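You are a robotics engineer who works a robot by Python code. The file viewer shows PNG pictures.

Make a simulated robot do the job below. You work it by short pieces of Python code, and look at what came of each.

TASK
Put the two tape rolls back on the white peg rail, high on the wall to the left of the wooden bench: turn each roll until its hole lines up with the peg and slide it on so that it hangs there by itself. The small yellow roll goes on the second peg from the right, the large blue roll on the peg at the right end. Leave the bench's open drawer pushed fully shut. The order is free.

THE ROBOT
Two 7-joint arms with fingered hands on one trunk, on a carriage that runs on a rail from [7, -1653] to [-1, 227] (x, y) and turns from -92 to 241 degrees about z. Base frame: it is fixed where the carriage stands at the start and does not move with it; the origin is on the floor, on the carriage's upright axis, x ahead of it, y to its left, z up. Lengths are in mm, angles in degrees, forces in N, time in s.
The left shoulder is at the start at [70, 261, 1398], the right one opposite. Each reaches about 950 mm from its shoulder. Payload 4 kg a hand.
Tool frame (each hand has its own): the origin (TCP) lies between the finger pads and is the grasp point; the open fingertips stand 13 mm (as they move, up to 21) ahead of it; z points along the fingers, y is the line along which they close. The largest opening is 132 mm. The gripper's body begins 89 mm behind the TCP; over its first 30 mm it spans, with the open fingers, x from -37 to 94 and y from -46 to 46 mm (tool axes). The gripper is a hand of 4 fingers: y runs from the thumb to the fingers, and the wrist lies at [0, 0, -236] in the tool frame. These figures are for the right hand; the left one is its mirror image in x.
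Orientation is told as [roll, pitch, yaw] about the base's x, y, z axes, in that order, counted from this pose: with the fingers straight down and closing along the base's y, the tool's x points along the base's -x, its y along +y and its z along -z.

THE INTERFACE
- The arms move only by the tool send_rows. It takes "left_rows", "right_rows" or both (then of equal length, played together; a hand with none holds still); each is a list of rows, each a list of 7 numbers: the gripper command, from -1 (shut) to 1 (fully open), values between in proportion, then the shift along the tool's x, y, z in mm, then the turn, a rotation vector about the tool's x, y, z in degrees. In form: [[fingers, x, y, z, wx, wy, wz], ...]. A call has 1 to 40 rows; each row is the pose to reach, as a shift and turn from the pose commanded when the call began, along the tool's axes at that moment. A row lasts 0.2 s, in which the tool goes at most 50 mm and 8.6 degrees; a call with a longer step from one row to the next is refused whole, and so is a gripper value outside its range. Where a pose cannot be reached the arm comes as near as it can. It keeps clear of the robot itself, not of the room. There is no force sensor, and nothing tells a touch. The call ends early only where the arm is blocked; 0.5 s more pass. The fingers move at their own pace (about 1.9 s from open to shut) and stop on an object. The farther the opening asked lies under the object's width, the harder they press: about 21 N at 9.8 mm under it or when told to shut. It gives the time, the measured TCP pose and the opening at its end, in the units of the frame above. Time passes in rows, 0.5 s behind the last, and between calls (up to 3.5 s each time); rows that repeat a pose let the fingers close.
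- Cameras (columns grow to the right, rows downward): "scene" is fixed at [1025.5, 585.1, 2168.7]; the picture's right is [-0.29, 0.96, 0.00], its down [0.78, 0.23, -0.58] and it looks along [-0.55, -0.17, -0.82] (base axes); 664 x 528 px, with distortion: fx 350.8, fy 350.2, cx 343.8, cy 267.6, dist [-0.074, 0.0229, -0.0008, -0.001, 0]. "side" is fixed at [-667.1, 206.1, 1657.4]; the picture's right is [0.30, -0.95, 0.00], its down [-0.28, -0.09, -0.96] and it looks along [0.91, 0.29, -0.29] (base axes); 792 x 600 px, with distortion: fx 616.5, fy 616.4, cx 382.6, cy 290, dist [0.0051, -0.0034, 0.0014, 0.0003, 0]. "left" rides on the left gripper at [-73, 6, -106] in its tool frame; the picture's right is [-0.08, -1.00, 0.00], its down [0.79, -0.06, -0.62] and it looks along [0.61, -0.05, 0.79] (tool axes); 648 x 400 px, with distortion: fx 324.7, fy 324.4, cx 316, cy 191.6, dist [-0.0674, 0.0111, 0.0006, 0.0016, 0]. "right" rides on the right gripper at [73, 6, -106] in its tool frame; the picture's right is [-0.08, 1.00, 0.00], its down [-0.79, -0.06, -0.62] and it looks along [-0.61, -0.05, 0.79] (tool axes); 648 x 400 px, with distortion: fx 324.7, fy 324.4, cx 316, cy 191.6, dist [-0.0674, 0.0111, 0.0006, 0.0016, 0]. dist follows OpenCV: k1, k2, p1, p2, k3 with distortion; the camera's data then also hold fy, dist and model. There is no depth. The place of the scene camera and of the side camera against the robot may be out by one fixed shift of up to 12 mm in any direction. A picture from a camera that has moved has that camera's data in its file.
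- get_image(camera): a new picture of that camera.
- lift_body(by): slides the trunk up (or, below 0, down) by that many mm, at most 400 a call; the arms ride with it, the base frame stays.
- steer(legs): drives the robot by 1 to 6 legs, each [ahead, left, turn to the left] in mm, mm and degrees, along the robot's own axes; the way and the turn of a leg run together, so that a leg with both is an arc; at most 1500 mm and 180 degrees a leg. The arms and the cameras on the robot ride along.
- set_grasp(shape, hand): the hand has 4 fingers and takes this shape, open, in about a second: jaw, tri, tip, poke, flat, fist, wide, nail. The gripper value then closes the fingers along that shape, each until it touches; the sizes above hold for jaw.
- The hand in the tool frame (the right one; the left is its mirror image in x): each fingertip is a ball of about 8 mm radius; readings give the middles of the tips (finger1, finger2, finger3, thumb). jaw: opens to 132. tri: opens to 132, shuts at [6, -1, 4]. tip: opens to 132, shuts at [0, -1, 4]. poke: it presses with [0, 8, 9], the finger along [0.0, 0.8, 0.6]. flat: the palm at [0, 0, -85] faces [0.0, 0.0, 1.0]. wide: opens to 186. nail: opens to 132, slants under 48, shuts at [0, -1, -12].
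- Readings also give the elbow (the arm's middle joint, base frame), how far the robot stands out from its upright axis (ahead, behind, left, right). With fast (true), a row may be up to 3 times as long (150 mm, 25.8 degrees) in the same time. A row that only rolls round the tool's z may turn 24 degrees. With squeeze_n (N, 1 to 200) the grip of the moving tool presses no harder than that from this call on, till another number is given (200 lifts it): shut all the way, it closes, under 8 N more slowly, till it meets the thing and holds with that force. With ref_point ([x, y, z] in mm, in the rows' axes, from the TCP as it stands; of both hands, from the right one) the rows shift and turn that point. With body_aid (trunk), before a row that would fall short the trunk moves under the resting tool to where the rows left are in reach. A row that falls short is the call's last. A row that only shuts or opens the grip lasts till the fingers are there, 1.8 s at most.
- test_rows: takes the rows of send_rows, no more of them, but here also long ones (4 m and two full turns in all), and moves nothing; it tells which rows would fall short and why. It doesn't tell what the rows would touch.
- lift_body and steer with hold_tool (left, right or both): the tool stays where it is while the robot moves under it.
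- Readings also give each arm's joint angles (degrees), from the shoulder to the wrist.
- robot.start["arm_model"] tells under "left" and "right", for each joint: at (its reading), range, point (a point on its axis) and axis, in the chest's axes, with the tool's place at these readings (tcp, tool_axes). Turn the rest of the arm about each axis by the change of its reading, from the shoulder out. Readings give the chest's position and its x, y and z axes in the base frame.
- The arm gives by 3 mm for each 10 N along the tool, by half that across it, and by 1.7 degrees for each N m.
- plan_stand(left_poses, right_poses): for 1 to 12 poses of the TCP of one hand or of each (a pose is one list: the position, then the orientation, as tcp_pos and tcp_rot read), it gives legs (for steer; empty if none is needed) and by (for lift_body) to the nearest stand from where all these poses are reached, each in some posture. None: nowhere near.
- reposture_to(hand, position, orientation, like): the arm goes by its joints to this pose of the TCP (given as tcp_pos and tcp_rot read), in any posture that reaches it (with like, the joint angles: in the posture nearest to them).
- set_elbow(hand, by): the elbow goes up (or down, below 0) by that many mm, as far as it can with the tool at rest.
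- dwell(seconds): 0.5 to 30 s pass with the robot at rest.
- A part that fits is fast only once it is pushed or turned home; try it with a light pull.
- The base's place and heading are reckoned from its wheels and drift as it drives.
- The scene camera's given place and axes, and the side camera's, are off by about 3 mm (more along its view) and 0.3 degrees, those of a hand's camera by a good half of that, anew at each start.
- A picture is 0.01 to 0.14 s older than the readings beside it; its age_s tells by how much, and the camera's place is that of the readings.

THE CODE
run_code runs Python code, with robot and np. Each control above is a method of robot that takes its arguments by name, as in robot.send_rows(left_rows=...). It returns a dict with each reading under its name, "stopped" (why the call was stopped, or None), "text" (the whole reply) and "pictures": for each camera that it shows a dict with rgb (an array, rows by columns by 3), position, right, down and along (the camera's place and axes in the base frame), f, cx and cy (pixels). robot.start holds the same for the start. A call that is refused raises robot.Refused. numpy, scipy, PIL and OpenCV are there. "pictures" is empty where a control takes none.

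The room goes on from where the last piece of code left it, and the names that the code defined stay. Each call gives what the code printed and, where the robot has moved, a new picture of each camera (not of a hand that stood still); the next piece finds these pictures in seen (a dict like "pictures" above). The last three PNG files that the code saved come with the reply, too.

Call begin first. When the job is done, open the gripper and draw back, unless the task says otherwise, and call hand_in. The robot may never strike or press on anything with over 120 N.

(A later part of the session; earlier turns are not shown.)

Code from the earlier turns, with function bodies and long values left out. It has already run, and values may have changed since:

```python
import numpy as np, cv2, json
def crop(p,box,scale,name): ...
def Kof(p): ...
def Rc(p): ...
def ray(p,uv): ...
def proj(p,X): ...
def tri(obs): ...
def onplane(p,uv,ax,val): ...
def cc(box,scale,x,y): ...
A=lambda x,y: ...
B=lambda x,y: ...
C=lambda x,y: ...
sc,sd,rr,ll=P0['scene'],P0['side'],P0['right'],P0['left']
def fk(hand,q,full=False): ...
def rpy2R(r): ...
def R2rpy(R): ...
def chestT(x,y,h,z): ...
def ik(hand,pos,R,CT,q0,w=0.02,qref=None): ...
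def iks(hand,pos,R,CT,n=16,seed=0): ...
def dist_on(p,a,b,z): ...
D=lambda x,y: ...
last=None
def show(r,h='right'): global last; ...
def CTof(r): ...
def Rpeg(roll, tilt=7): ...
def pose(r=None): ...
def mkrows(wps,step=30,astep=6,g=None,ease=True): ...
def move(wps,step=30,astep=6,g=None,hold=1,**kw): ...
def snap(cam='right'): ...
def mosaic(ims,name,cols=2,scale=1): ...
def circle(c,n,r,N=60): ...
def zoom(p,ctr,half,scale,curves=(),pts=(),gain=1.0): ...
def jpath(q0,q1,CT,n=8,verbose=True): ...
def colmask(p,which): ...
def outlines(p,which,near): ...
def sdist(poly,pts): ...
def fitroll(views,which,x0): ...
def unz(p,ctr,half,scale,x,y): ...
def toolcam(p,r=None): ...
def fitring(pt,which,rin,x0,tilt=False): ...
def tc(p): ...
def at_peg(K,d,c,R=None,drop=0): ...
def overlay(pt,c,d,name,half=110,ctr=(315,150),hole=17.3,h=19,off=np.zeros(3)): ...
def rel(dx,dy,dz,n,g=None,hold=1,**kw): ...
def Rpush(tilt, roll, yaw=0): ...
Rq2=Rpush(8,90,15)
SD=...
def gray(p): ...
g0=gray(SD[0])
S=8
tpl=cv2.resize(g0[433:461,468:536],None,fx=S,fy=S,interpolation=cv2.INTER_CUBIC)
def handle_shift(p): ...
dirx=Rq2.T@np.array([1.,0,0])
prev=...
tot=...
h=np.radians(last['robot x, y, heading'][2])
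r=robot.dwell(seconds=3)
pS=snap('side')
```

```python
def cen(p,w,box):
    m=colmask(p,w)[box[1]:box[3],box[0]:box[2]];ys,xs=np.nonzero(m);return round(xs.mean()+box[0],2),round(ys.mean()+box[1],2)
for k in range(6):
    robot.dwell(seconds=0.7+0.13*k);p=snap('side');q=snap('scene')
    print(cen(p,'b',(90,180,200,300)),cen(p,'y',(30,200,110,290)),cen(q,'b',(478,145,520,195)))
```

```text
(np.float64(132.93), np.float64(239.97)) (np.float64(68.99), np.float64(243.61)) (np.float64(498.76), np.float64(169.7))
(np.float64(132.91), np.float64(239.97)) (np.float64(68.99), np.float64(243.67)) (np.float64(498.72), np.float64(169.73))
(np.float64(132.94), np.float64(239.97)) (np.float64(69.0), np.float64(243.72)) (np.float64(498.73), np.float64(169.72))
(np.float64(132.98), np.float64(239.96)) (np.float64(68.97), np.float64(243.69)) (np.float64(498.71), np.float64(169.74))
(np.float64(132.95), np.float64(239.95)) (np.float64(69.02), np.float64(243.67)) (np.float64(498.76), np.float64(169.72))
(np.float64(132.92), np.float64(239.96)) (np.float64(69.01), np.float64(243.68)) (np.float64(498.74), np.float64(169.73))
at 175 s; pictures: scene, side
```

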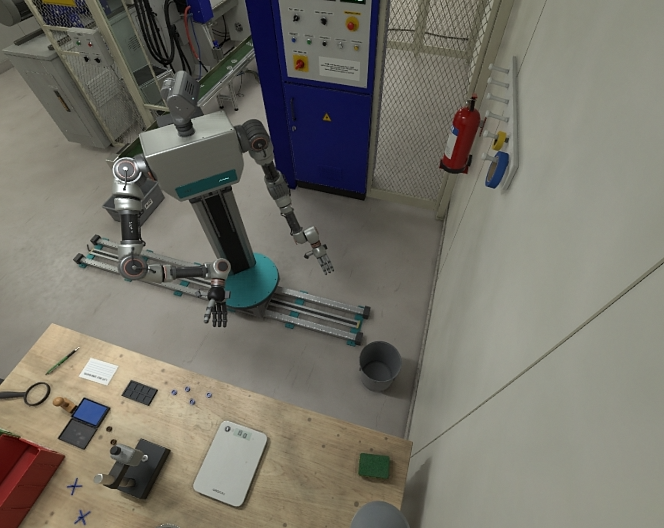

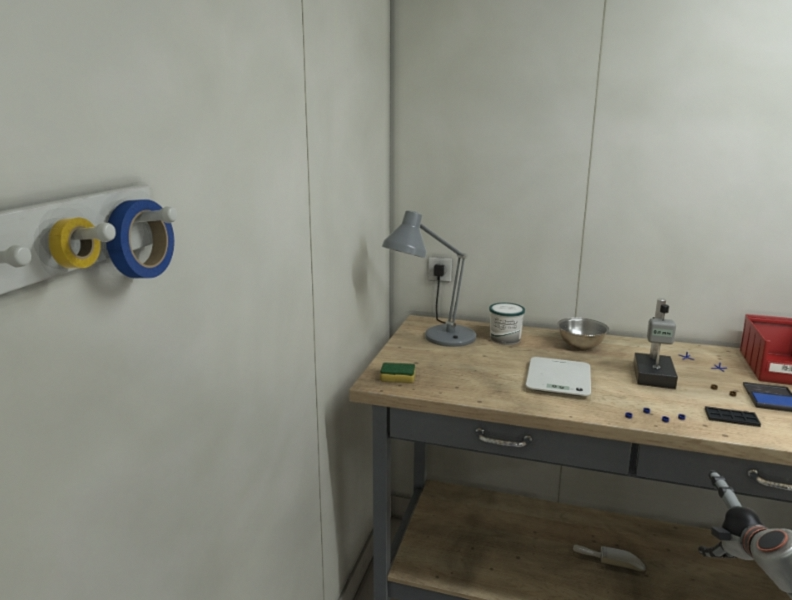

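Request:
hand_in()

```text
Handed in.
```

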